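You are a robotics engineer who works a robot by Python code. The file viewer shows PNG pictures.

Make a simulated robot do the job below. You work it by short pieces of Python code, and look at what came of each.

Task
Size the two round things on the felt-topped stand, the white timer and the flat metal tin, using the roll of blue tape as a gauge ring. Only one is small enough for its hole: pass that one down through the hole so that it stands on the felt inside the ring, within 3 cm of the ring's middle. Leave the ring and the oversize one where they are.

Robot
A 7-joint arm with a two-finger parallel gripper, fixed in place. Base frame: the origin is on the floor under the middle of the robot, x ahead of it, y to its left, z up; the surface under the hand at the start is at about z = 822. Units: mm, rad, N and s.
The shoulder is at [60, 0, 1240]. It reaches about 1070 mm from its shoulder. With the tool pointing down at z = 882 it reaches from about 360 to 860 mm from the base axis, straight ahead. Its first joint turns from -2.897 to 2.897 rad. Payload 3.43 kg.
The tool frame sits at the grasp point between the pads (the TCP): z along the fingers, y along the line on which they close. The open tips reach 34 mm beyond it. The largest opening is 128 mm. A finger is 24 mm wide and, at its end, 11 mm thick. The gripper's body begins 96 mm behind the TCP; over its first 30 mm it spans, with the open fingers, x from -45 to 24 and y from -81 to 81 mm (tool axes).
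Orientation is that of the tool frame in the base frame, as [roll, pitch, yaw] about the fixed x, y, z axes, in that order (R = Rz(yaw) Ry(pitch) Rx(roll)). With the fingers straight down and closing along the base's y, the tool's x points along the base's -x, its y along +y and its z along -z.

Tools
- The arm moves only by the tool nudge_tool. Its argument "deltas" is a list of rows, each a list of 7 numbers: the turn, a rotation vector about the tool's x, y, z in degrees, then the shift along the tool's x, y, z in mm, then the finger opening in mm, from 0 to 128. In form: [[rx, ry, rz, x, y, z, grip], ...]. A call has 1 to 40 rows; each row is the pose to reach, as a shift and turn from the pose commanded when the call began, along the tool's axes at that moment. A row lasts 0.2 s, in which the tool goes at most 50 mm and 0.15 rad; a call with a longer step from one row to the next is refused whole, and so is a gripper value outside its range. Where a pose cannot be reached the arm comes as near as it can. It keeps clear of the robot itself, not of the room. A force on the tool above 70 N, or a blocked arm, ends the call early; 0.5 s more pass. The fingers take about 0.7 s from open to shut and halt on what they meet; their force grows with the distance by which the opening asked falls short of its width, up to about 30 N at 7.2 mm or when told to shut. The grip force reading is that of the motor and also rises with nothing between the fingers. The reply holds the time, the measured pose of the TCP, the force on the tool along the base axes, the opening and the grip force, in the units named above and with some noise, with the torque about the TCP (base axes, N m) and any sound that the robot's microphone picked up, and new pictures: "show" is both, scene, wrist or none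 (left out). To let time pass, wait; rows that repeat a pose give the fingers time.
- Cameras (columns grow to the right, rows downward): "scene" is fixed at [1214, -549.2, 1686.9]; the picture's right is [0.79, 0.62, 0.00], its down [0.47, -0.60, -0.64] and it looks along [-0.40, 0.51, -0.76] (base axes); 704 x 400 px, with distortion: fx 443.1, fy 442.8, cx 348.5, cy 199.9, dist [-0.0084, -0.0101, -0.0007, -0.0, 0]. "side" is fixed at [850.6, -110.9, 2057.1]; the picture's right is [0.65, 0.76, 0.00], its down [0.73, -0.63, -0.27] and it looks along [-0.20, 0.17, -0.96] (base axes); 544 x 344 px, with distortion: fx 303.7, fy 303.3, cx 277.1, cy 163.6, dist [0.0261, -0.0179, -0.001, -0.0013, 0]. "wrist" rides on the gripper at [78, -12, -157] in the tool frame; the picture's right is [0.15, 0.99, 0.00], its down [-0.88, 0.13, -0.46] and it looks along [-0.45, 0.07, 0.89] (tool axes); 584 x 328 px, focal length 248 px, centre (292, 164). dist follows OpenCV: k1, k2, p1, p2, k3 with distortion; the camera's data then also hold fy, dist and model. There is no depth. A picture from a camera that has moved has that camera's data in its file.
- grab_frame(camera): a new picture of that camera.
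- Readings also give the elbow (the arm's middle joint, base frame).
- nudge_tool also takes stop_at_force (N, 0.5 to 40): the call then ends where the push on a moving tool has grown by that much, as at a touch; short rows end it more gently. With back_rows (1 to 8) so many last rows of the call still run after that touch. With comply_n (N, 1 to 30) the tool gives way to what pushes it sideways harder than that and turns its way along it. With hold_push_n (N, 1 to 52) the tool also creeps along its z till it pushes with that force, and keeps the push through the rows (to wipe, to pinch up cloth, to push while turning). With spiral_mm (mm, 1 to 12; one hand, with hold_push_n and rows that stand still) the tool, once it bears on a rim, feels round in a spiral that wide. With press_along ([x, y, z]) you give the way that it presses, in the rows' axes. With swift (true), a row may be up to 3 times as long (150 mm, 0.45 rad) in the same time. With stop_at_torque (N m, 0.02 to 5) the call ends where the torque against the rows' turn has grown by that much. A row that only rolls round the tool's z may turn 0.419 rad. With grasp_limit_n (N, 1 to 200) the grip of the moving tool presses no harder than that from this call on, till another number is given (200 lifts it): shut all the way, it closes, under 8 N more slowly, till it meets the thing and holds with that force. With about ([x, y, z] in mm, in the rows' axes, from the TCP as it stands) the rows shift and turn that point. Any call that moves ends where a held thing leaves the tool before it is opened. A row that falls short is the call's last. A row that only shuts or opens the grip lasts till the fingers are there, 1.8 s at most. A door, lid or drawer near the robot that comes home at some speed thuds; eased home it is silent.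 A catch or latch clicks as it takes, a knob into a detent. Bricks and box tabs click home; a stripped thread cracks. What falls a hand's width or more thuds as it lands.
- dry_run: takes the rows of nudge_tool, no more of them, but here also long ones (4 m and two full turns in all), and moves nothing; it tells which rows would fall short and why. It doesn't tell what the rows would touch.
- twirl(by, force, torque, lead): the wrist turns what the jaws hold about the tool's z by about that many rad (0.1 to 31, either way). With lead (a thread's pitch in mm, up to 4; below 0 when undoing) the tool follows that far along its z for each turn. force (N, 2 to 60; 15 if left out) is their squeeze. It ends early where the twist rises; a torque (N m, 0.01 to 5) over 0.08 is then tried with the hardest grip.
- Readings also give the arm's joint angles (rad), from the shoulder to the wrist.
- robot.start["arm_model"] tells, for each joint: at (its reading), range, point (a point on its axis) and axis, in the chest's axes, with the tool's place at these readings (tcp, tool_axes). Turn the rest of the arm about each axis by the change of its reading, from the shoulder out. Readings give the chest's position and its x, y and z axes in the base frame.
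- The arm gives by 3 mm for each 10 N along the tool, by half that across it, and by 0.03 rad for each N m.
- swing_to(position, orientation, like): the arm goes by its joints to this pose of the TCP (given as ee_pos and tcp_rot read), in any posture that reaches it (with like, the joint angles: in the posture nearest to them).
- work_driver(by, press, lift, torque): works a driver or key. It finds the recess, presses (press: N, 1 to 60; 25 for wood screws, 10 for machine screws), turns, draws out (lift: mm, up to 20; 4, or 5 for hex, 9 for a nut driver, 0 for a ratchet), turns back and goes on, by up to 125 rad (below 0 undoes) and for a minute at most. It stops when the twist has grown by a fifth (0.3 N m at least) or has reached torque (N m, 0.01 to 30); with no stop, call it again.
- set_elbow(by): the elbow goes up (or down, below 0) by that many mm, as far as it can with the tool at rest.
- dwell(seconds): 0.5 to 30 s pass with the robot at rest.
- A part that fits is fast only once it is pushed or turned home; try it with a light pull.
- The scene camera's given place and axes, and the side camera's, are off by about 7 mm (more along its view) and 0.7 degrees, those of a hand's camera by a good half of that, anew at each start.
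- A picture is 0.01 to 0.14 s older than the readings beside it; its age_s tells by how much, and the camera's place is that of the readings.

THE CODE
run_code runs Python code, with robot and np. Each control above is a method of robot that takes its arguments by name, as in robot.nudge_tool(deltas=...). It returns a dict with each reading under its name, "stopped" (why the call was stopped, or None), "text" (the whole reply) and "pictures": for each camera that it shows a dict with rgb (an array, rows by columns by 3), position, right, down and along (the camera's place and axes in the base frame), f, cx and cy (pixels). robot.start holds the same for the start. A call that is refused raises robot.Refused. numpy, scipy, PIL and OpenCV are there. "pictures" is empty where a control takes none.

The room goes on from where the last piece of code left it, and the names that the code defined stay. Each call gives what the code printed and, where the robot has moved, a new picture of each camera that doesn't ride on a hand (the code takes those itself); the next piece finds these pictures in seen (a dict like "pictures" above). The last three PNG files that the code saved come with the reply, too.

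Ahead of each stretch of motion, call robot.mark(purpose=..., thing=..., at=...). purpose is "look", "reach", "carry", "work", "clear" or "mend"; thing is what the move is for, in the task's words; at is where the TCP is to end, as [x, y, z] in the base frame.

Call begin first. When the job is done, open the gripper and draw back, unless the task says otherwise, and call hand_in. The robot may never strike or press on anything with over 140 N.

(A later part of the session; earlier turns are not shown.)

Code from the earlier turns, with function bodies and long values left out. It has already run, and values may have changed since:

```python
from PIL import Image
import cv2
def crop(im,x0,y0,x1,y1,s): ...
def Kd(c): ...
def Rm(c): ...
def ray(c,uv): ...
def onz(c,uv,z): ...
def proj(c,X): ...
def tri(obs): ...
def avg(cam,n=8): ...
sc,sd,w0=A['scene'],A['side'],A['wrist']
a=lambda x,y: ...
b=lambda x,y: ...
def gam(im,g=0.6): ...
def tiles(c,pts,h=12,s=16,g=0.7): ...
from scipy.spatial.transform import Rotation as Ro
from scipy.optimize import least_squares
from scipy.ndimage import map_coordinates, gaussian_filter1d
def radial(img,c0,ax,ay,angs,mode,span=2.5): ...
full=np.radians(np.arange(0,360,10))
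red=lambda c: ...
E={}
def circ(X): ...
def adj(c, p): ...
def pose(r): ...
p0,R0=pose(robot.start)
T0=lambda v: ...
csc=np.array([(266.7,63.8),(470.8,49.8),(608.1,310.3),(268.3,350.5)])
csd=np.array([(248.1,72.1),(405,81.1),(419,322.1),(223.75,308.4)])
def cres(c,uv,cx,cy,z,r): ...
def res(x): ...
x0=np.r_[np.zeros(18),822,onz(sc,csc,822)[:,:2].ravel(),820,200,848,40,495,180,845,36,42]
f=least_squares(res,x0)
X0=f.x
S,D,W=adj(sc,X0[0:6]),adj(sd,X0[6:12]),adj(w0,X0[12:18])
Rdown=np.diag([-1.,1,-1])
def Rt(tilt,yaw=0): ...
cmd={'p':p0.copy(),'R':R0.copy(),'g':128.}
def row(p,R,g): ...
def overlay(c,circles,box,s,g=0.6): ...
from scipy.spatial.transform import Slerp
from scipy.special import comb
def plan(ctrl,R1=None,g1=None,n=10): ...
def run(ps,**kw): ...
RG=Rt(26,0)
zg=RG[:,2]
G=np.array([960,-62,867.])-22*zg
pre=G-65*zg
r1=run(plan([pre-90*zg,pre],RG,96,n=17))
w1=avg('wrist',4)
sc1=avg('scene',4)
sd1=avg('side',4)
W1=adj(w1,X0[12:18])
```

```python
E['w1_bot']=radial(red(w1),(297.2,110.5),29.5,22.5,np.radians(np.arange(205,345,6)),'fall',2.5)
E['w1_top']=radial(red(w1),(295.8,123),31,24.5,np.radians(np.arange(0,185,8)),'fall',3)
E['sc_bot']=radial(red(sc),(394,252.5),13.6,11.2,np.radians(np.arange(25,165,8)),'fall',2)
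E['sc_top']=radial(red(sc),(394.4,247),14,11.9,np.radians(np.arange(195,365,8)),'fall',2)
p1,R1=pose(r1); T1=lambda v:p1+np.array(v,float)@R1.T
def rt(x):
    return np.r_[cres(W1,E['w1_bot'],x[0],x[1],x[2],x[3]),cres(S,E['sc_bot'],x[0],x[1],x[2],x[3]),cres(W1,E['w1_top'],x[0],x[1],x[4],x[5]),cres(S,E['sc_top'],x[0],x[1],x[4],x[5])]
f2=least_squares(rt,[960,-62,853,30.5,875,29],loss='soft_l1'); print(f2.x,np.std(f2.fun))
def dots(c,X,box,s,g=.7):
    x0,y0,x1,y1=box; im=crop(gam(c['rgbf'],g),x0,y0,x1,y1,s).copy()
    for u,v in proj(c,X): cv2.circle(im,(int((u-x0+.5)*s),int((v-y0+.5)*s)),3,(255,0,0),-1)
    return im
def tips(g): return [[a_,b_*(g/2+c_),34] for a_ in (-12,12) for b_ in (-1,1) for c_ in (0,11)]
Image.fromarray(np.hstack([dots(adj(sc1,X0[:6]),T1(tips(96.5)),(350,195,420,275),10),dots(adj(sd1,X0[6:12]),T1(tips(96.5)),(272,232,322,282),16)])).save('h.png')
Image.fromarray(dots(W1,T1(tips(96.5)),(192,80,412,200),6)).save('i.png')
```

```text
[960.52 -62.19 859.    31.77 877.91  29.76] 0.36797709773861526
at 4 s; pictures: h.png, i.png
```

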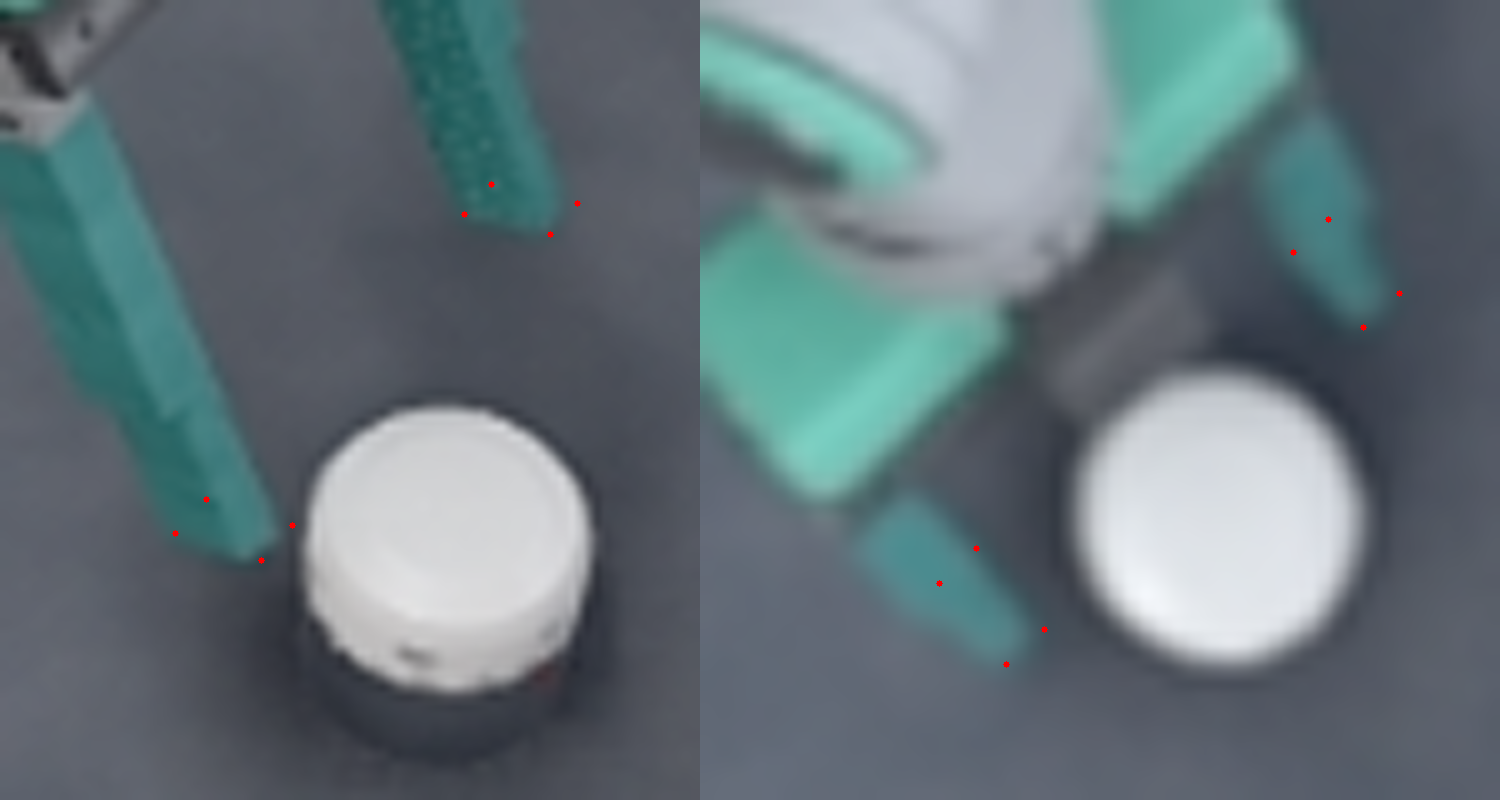

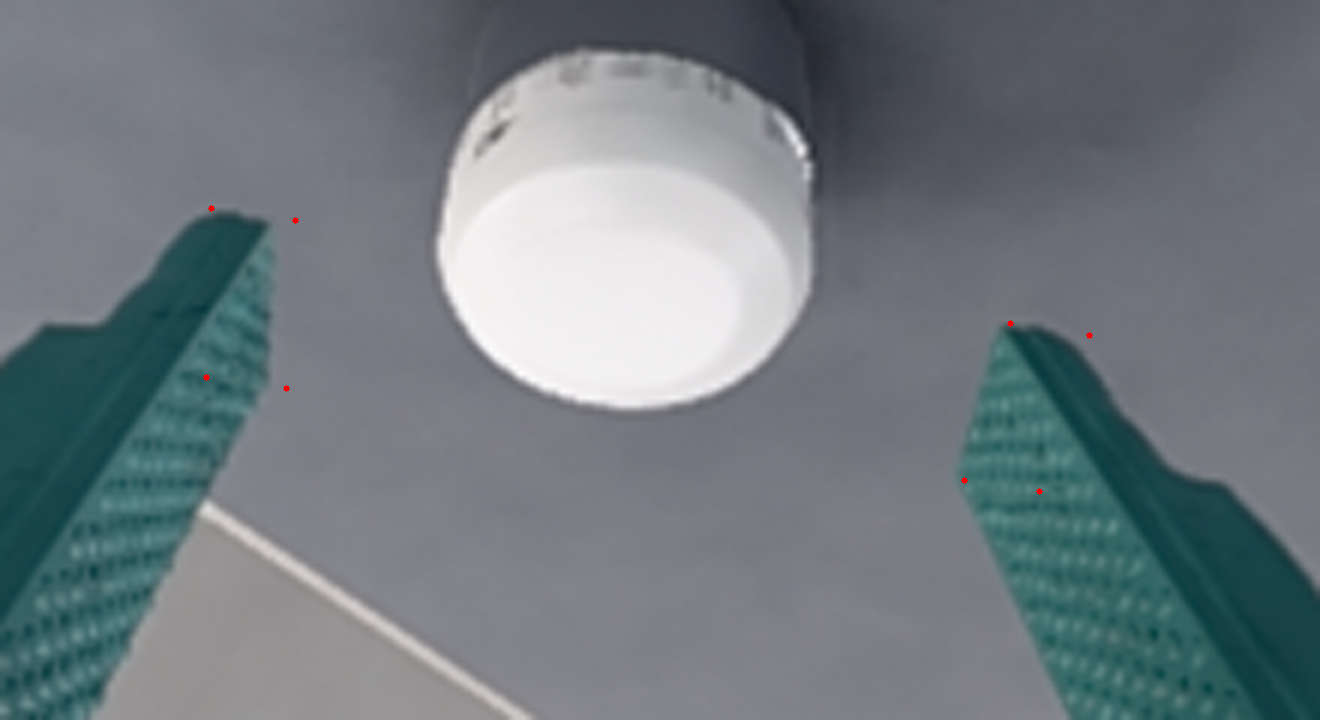

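```python
G=np.array([961,-62,867.5])-22*zg
robot.mark(purpose='reach',thing='white timer',at=G.tolist())
ps=plan([G],RG,80,n=6)+[(G,RG,80),(G,RG,0)]
r2=run(ps,grasp_limit_n=20)
w2=avg('wrist',4); sc2=avg('scene',4); sd2=avg('side',4)
Image.fromarray(np.hstack([crop(gam(w2['rgbf'],.8),192,50,412,230,4),crop(gam(sc2['rgbf']),350,200,440,290,8)])).save('j.png')
```

```text
None time: 9.0
ee_pos: [951.1, -61.1, 887.5]
tcp_rot: [3.141, 0.456, 3.138]
contact_force: [-0.9, 0.4, -0.9]
mean force: [0.13, -0.01, 0.02]
moment: [0.04, -0.04, -0.04]
grip_width: 0.0
gripper_force: 20.0
joint angles: [0.435, 1.396, -1.562, 0.752, -1.861, 1.021, -2.759]
elbow: [464.3, -144.0, 1164.9]
joints allow a turn about the tool's z of: [5.934, -0.175]
chest position: [59.4, 0.9, 1241.0]
chest axes: [[1.0, -0.0005, 0.0], [0.0005, 1.0, 0.0], [0.0, 0.0, 1.0]]
at 9 s; pictures: scene, side, j.png
```

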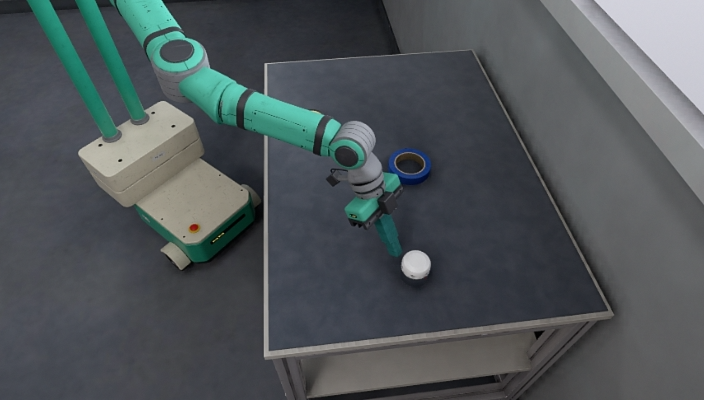

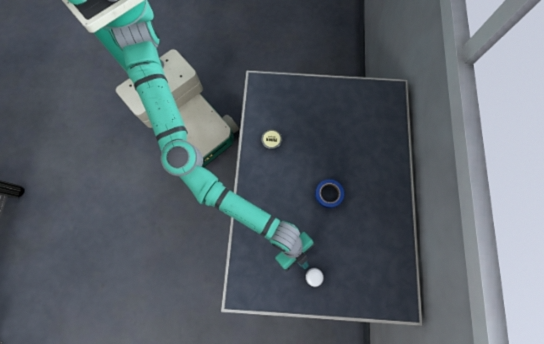

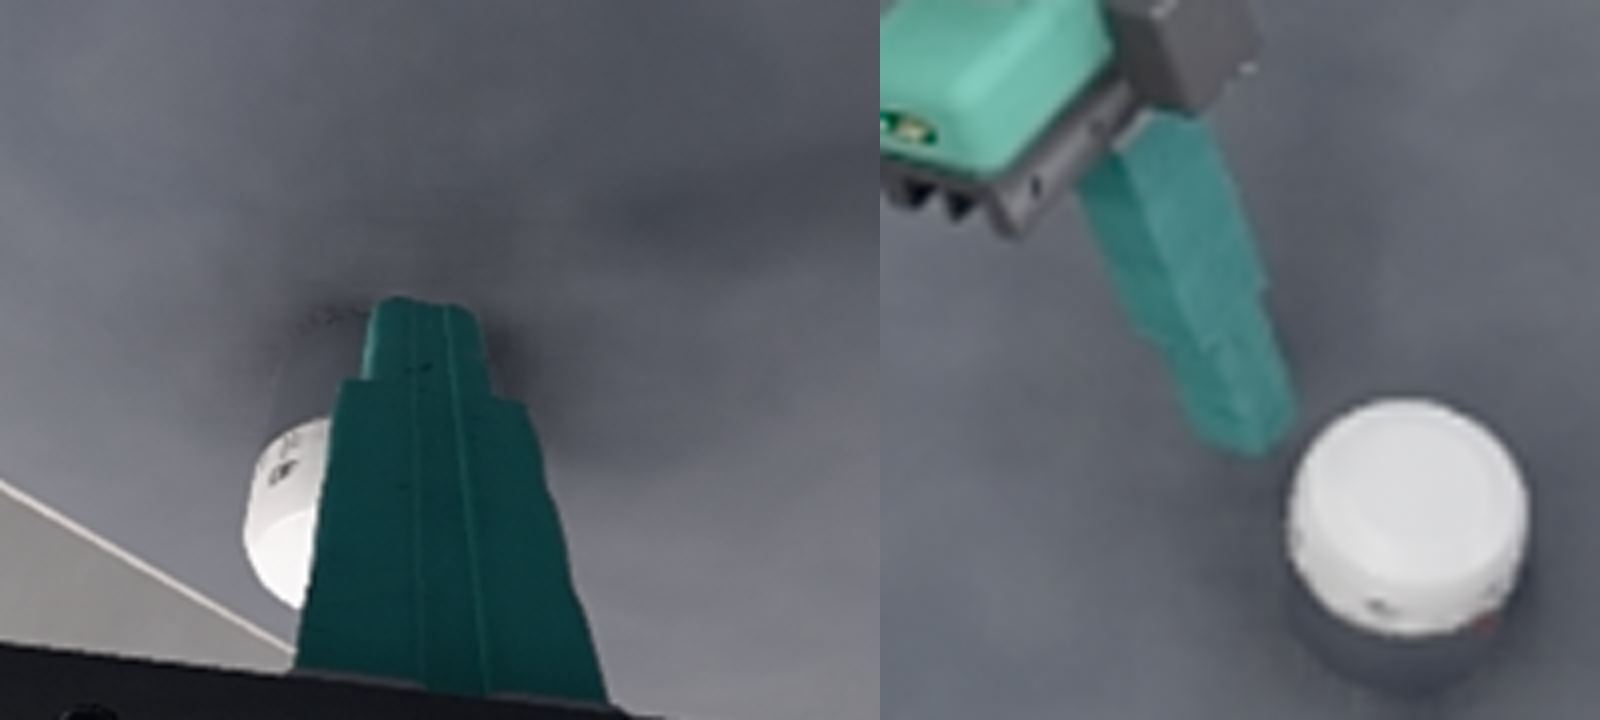

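```python
sc2=avg('scene',6); sd2=avg('side',6); w2=avg('wrist',6)
print(robot.grab_frame(camera='side')['text'][:200])
S2,D2,W2=adj(sc2,X0[:6]),adj(sd2,X0[6:12]),adj(w2,X0[12:18])
E['sd_tim2']=radial(red(sd2),(314.5,277),9.1,9.5,full,'fall',2.5)
E['sc_bot2']=radial(red(sc2),(415.4,267.3),14,11.7,np.radians(np.arange(25,165,8)),'fall',2)
E['sc_top2']=radial(red(sc2),(415.8,261.8),14.4,12.4,np.radians(np.arange(195,365,8)),'fall',2)
print('side',circ(onz(D,E['sd_tim'],872)),circ(onz(D2,E['sd_tim2'],872)))
q=f2.x
f3=least_squares(lambda x:np.r_[cres(S2,E['sc_bot2'],x[0],x[1],q[2],q[3]),cres(S2,E['sc_top2'],x[0],x[1],q[4],q[5])],[1020,-75]); print(f3.x,np.std(f3.fun))
def unwrap(c,ctr,r=31,a0=-150,a1=30):
    a_=np.radians(np.arange(a0,a1,.2)); z=np.arange(885,817,-.2)
    Aa,Z=np.meshgrid(a_,z); X=np.stack([ctr[0]+r*np.cos(Aa),ctr[1]+r*np.sin(Aa),Z],-1)
    uv=proj(c,X.reshape(-1,3)).reshape(*Z.shape,2).astype(np.float32)
    return cv2.remap(gam(c['rgbf']),uv[...,0],uv[...,1],cv2.INTER_CUBIC)
Image.fromarray(np.vstack([unwrap(S,q[:2]),unwrap(S2,f3.x),unwrap(W1,q[:2],a0=95,a1=275)])).save('k.png')
p2,R2=pose(r2); T2=lambda v:p2+np.array(v,float)@R2.T
im=np.clip((w1['rgbf']-35)*3,0,255).astype(np.uint8)
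Image.fromarray(np.hstack([crop(im,252,58,342,158,8),dots(S2,np.r_[T2(tips(0)),[[960.5,-62,867]]],(360,210,440,290),10)])).save('l.png')
```

```text
taken
side [960.6 -61.8  62.6   0.3] [1018.4  -64.7   63.1    0.3]
[1017.88  -65.35] 0.1898936034556665
at 9 s; pictures: k.png, l.png
```

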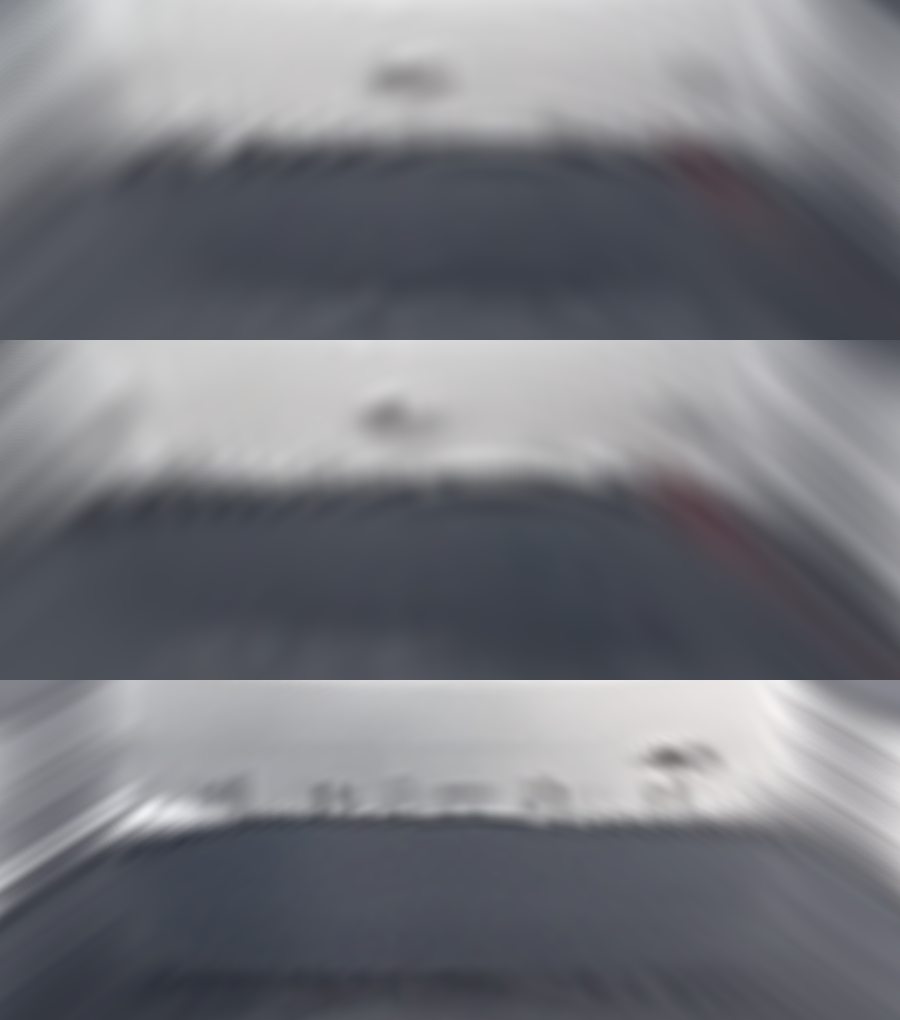

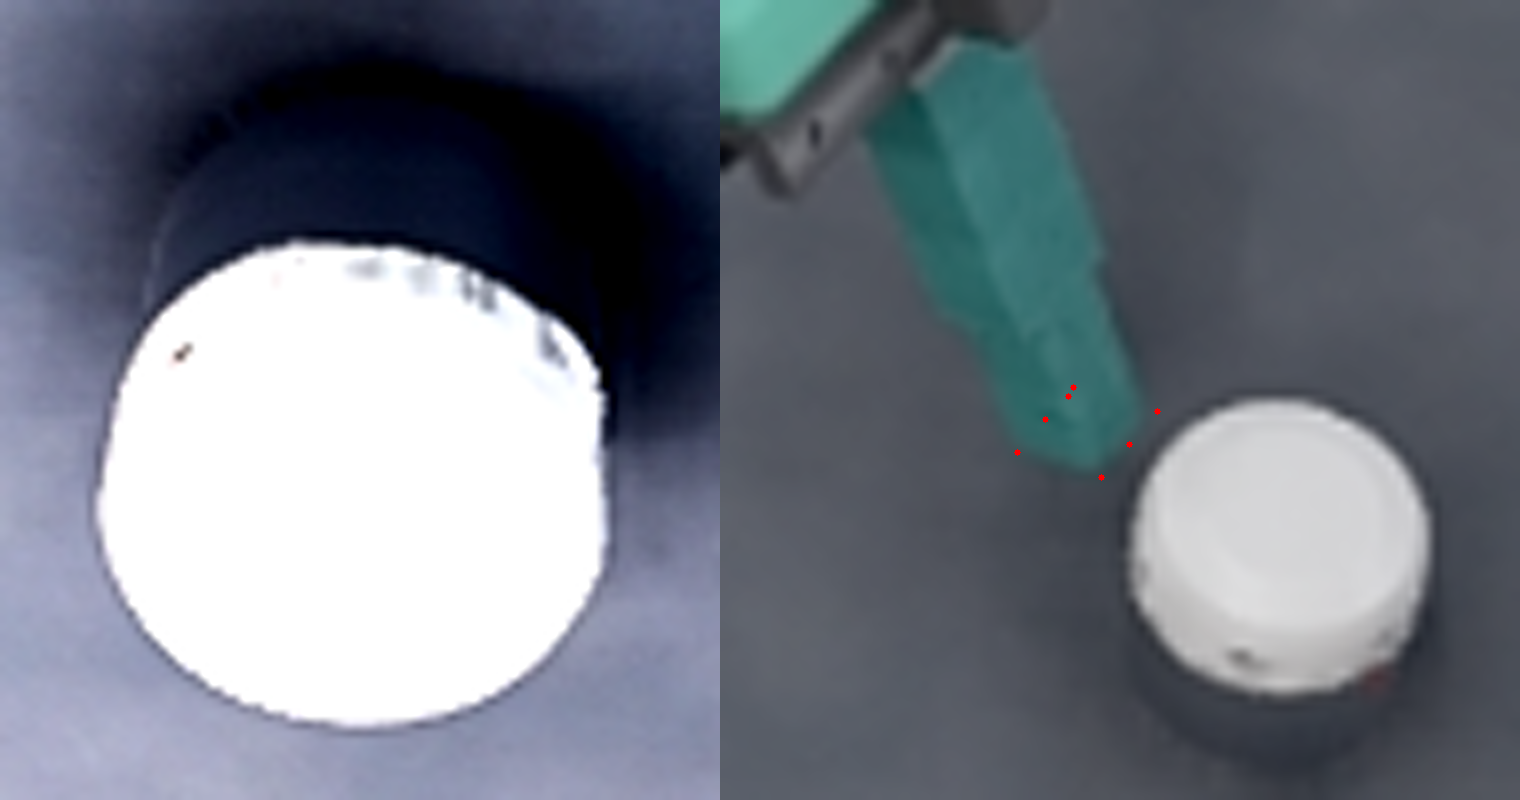

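```python
TM=np.array([1018.1,-65.0]); RC=X0[27:29].copy()
def grip_pose(c,tl,yaw=0,low=849.5,dx=2.):
    R=Rt(tl,yaw); h=np.array([np.cos(np.radians(yaw)),np.sin(np.radians(yaw)),0])
    return np.r_[c,low]+dx*h-R@np.array([12,0,34.]),R
for tl in (38,42,46):
  for yaw2 in (0,15):
    g,R=grip_pose(TM,tl); pl,R_=grip_pose(RC,tl,yaw2)
    rows=[row(g+[-60,0,8],R,90),row(g,R,90),row(g+[0,0,50],R,90),row(pl+[0,0,50],R_,90),row(pl,R_,90),row(pl+[-40,0,130],R_,90)]
    print(tl,yaw2,g,np.linalg.norm(g-251*R[:,2]-[60,0,1240]).round(),robot.dry_run(deltas=rows)['text'])
print(cmd)
```

```text
38 0 [1008.62  -65.    883.68] 812.0 every row is in reach
38 15 [1008.62  -65.    883.68] 812.0 every row is in reach
42 0 [1006.27  -65.    882.8 ] 799.0 every row is in reach
42 15 [1006.27  -65.    882.8 ] 799.0 every row is in reach
46 0 [1003.98  -65.    881.75] 788.0 every row is in reach
46 15 [1003.98  -65.    881.75] 788.0 every row is in reach
{'p': array([951.36, -62.  , 887.27]), 'R': array([[-0.9 ,  0.  ,  0.44],
       [ 0.  ,  1.  ,  0.  ],
       [-0.44,  0.  , -0.9 ]]), 'g': 0}
at 9 s; pictures: scene, side
```

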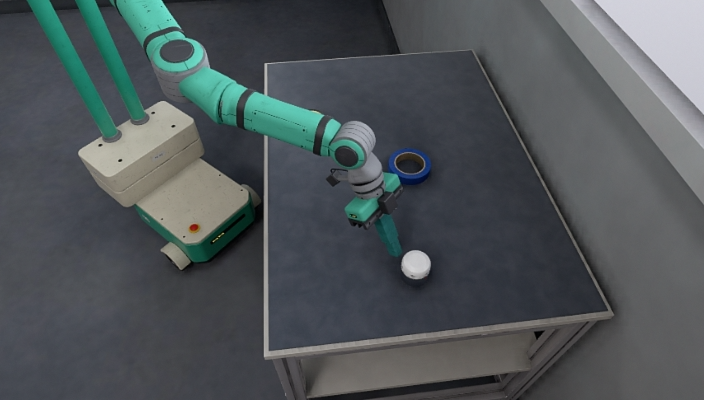

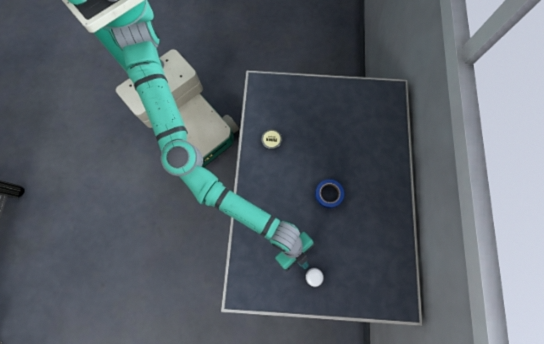

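```python
G,RG=grip_pose(TM,42)
robot.mark(purpose='mend',thing='white timer',at=G.tolist())
mid=np.array([947,-65,886.])
ps=[(p,R,90) for p,R,_ in plan([mid],RG,90,n=6)]
keep=dict(cmd); cmd.update(p=mid,R=RG,g=90); ps+=plan([G],RG,90,n=6); cmd.update(keep)
r3=run(ps,grasp_limit_n=200)
def look(r,ctr,zb,name,sbox,wbox=(182,50,402,230),extra=[]):
    w,s_,d=avg('wrist',4),avg('scene',4),avg('side',4)
    Wc,Sc,Dc=adj(w,X0[12:18]),adj(s_,X0[:6]),adj(d,X0[6:12])
    cs=[(ctr[0],ctr[1],zb,31),(ctr[0],ctr[1],zb+35,31)]+extra
    Image.fromarray(np.hstack([overlay(Wc,cs,wbox,5,g=.7),crop(gam(s_['rgbf']),*sbox,10)])).save(name)
    return Wc,Sc,Dc
W3,S3,D3=look(r3,TM,822,'m.png',(370,205,445,295))
```

```text
None time: 11.6
ee_pos: [1005.7, -63.3, 882.1]
tcp_rot: [3.141, 0.732, 3.138]
contact_force: [-0.7, 0.1, -0.8]
moment: [0.04, -0.02, 0.02]
grip_width: 90.8
gripper_force: 0.0
joint angles: [0.414, 1.342, -1.567, 0.693, -2.021, 0.71, -2.688]
elbow: [463.7, -132.1, 1141.5]
joints allow a turn about the tool's z of: [6.109, -0.349]
chest position: [59.3, 0.9, 1241.0]
chest axes: [[1.0, -0.0001, 0.0], [0.0001, 1.0, 0.0], [0.0, 0.0, 1.0]]
at 12 s; pictures: scene, side, m.png
```

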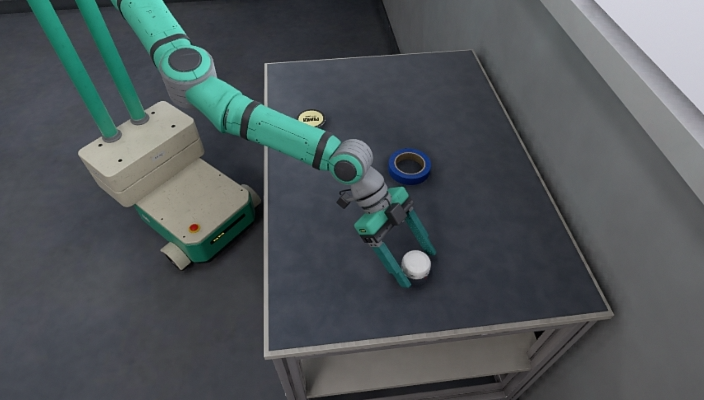

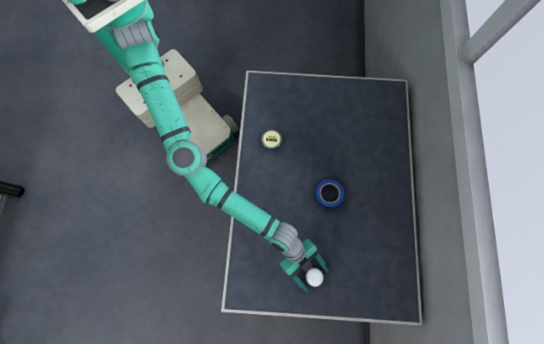

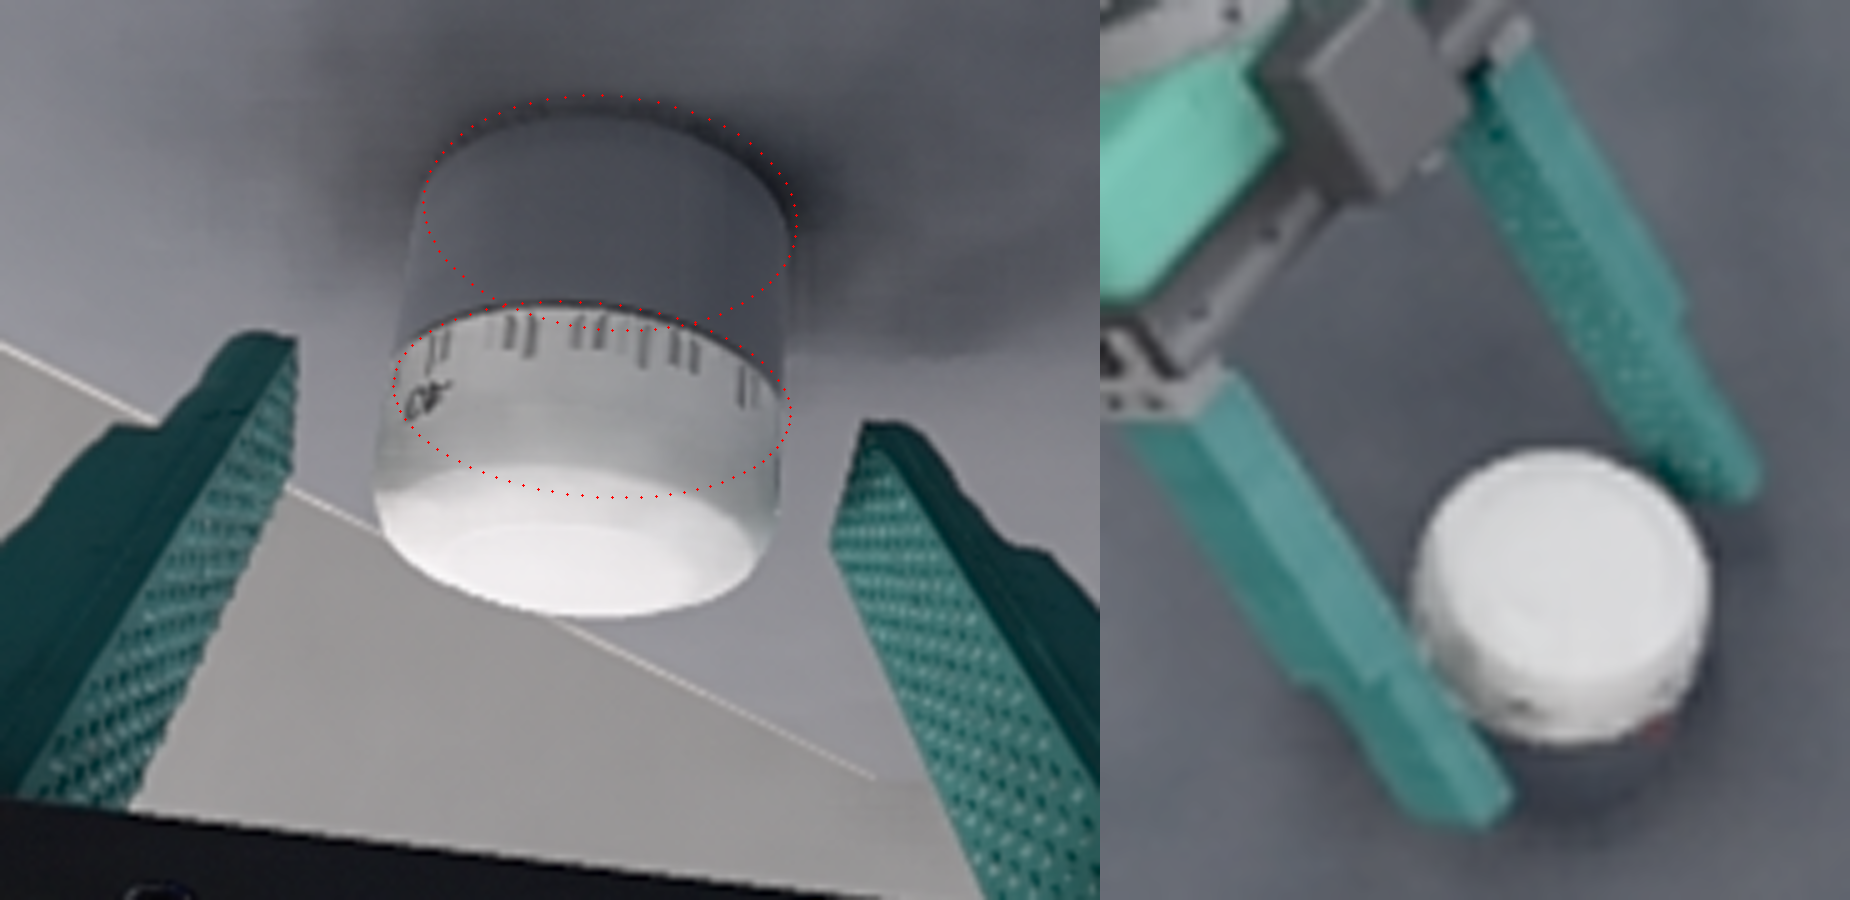

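```python
p3,R3=pose(r3); T3=lambda v:p3+np.array(v,float)@R3.T
X=np.r_[T3(tips(90.8)),[[TM[0],TM[1],850],[TM[0],TM[1],866]]]
Image.fromarray(np.hstack([dots(D3,X,(285,250,340,305),15),dots(S3,X,(385,235,450,304),12)[:825]])).save('n.png')
```

```text
at 12 s; pictures: n.png
```

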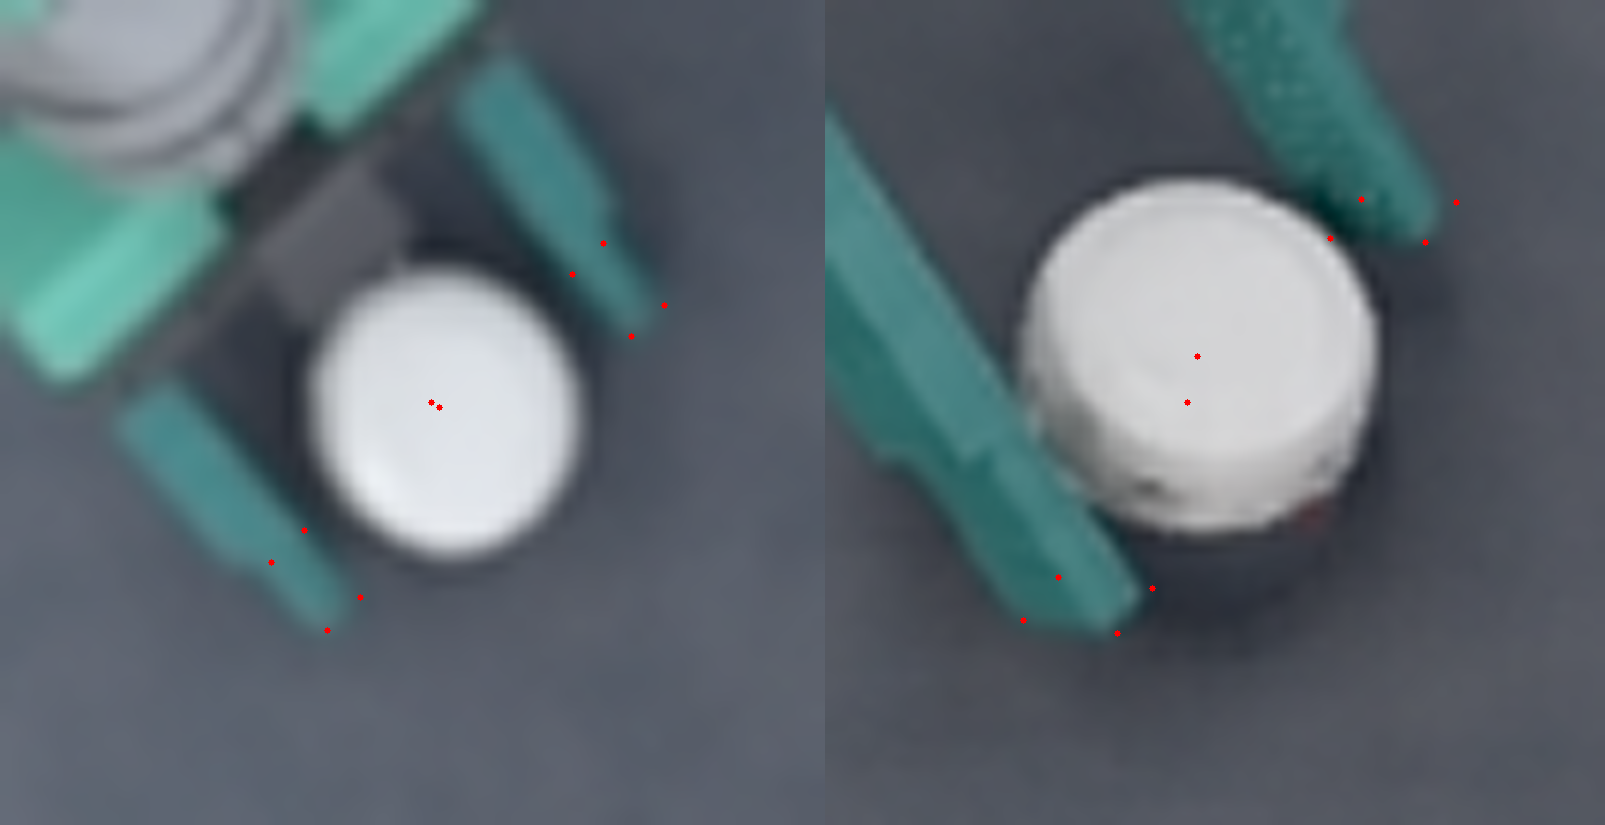

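```python
robot.mark(purpose='mend',thing='white timer',at=G.tolist())
r4=run([(G,RG,56)])
W4,S4,D4=look(r4,TM,822,'o.png',(370,205,445,295))
```

```text
None time: 13.1
ee_pos: [1005.5, -63.3, 882.0]
tcp_rot: [3.141, 0.732, 3.138]
contact_force: [-0.3, -0.3, 0.3]
mean force: [0.01, -0.1, 0.6]
moment: [-0.01, 0.01, 0.01]
grip_width: 60.9
gripper_force: 17.5
joint angles: [0.415, 1.342, -1.569, 0.695, -2.025, 0.71, -2.686]
elbow: [463.7, -132.1, 1141.5]
joints allow a turn about the tool's z of: [6.109, -0.349]
chest position: [59.2, 0.9, 1241.0]
chest axes: [[1.0, -0.0001, 0.0], [0.0001, 1.0, 0.0], [0.0, 0.0, 1.0]]
at 13 s; pictures: scene, side, o.png
```

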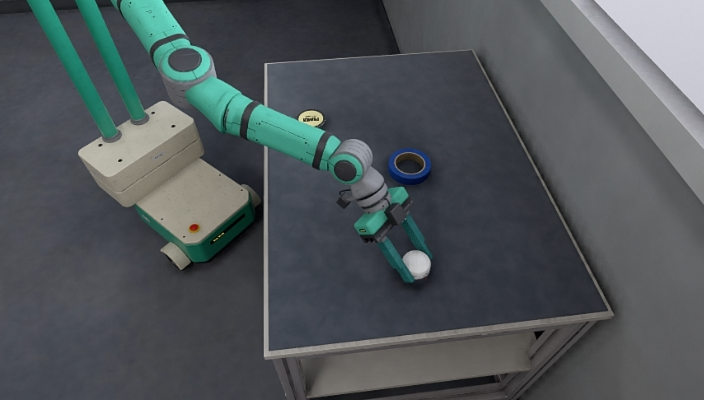

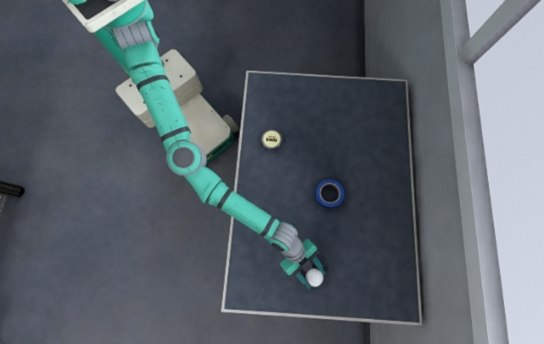

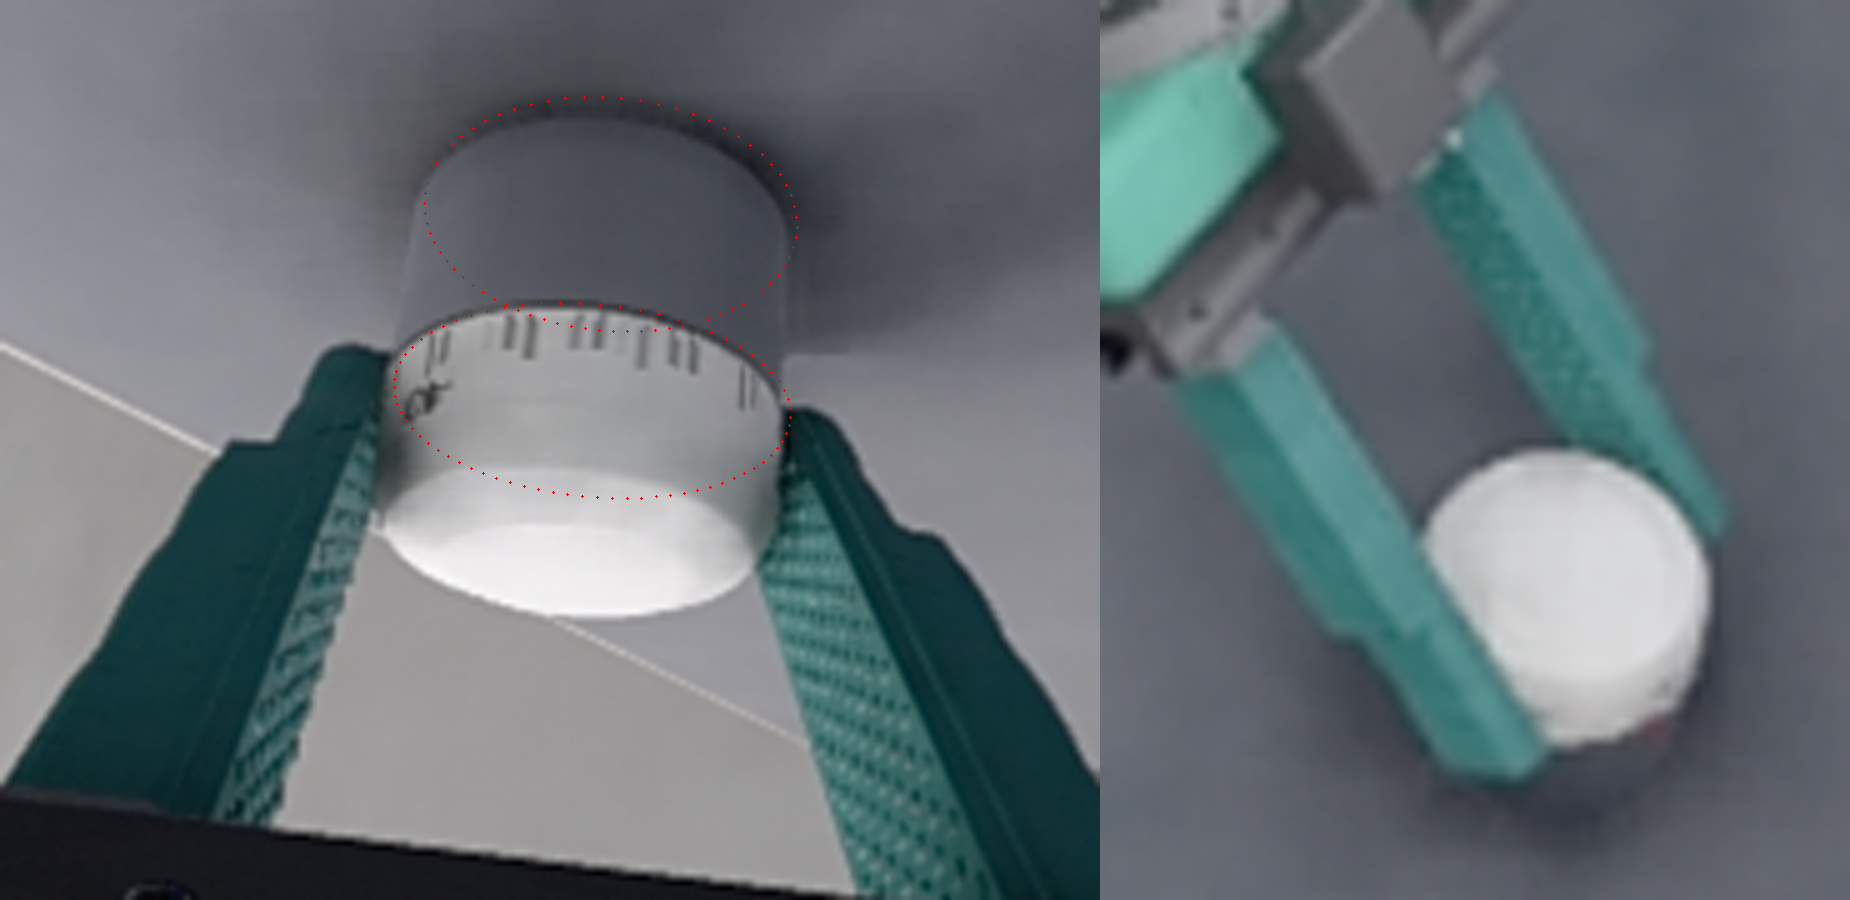

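```python
PL,RP=grip_pose(RC,42,15)
robot.mark(purpose='carry',thing='white timer',at=PL.tolist())
ps=plan([G+[-5,0,75],PL+[0,0,105],PL+[0,0,42]],RP,56,n=16)
print([ (round(np.linalg.norm((p-PL)[:2])),round(p[2]-PL[2])) for p,_,_ in ps])
r5=run(ps)
ringc=[(RC[0],RC[1],846,39.3),(RC[0],RC[1],846,57)]
W5,S5,D5=look(r5,RC,864,'p.png',(372,105,447,195),wbox=(182,0,402,180),extra=ringc)
```

```text
[(322, 4), (318, 15), (306, 28), (286, 40), (261, 51), (232, 60), (200, 67), (167, 72), (133, 75), (101, 76), (70, 75), (43, 71), (21, 65), (6, 56), (0, 46), (0, 42)]
None time: 16.8
ee_pos: [818.2, 197.6, 924.0]
tcp_rot: [-3.139, 0.736, -2.875]
contact_force: [-0.8, 0.2, -2.9]
moment: [-0.01, 0.01, -0.01]
grip_width: 60.9
gripper_force: 17.7
joint angles: [0.508, 1.381, -1.672, 1.606, -2.391, 1.04, -2.087]
elbow: [453.1, -173.3, 1150.0]
joints allow a turn about the tool's z of: [5.76, -1.745]
chest position: [59.3, 1.0, 1241.0]
chest axes: [[1.0, -0.0001, 0.0], [0.0001, 1.0, 0.0], [0.0, 0.0, 1.0]]
at 17 s; pictures: scene, side, p.png
```

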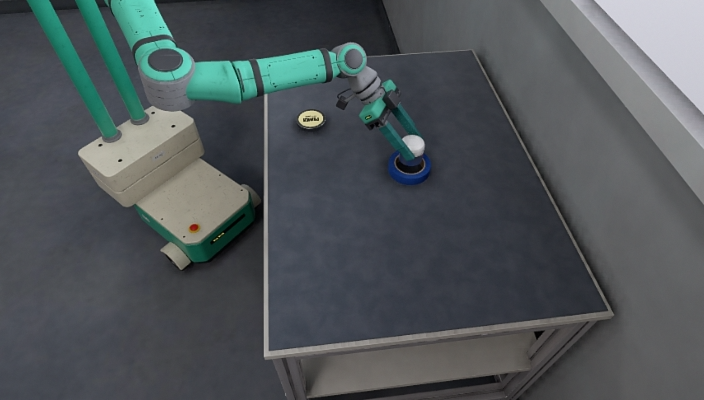

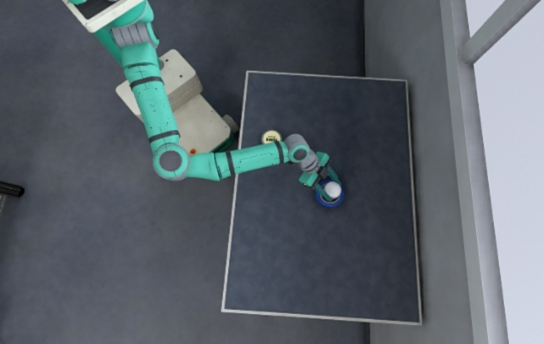

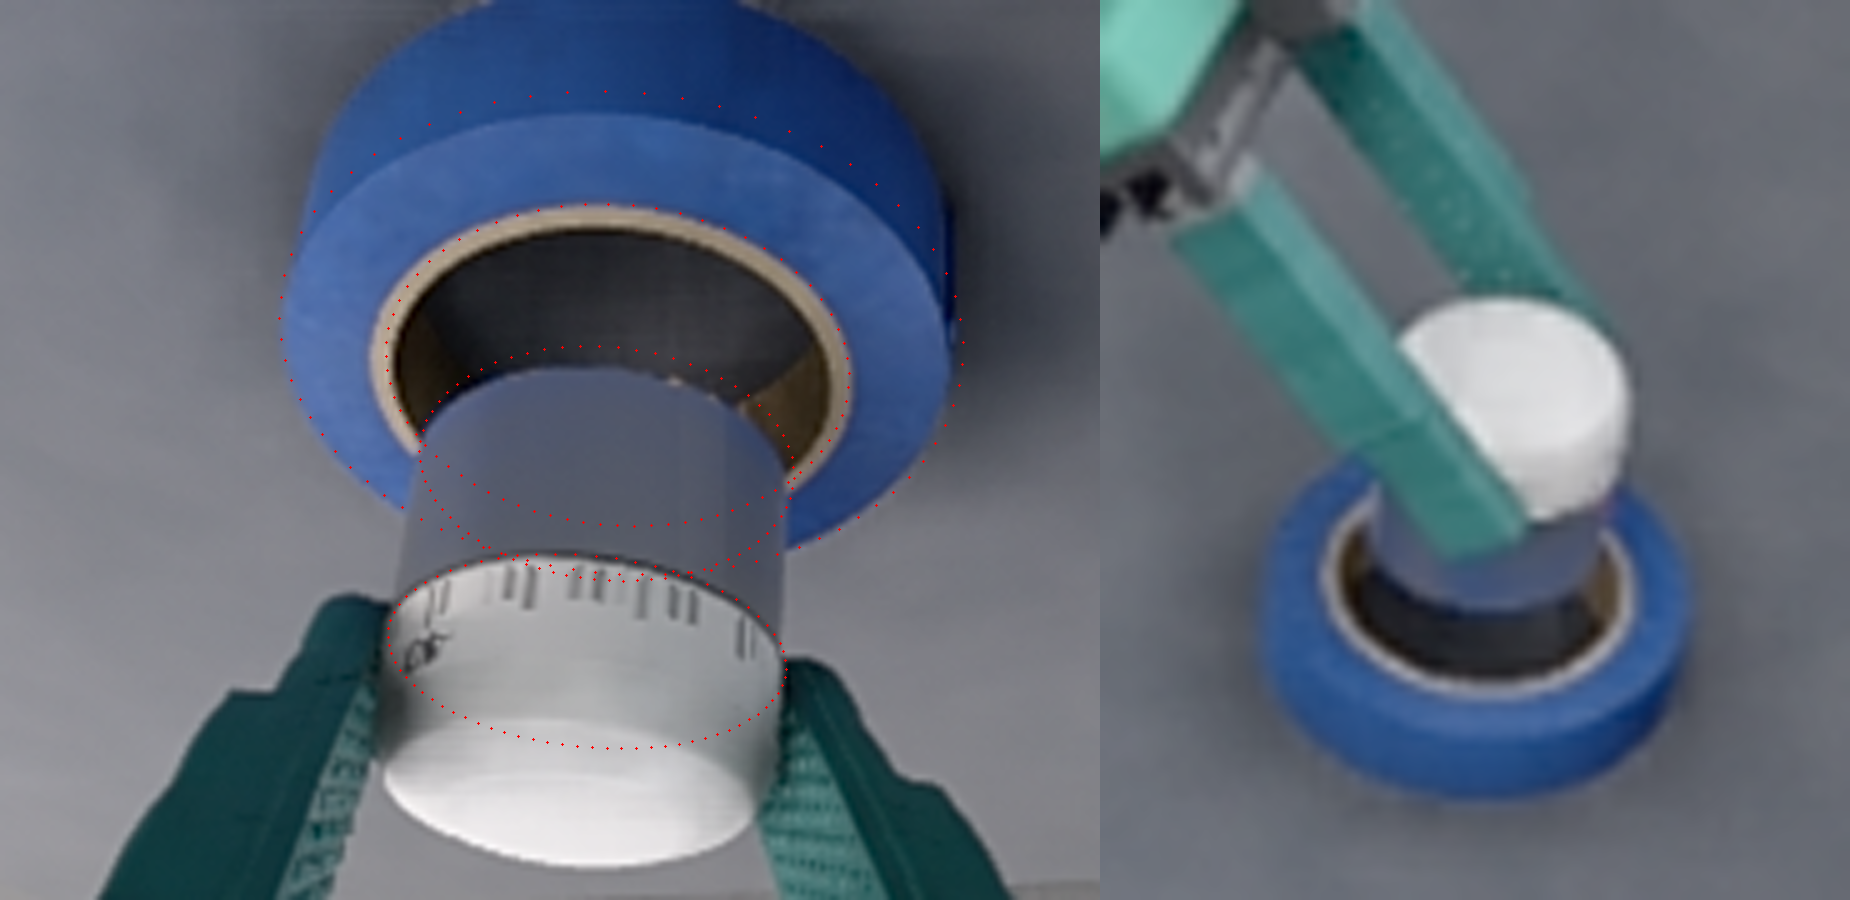

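```python
h=np.array([np.cos(np.radians(15)),np.sin(np.radians(15)),0])
PL2=PL+1.0*h-1.0*RP[:,1]+[0,0,-0.7]
robot.mark(purpose='carry',thing='white timer',at=PL2.tolist())
r6=run(plan([PL2+[0,0,30],PL2],RP,56,n=9),stop_at_force=5)
W6,S6,D6=look(r6,RC,822,'q.png',(372,105,447,195),wbox=(182,20,402,200),extra=ringc)
```

```text
None time: 19.4
ee_pos: [819.0, 198.5, 882.6]
tcp_rot: [-3.139, 0.736, -2.875]
contact_force: [-0.1, 0.5, -1.3]
moment: [0.0, 0.05, -0.01]
grip_width: 60.9
gripper_force: 18.2
joint angles: [0.499, 1.332, -1.71, 1.564, -2.447, 0.993, -2.073]
elbow: [447.3, -168.1, 1131.6]
joints allow a turn about the tool's z of: [5.76, -1.745]
chest position: [59.3, 1.0, 1241.0]
chest axes: [[1.0, -0.0001, 0.0], [0.0001, 1.0, 0.0], [0.0, 0.0, 1.0]]
at 19 s; pictures: scene, side, q.png
```

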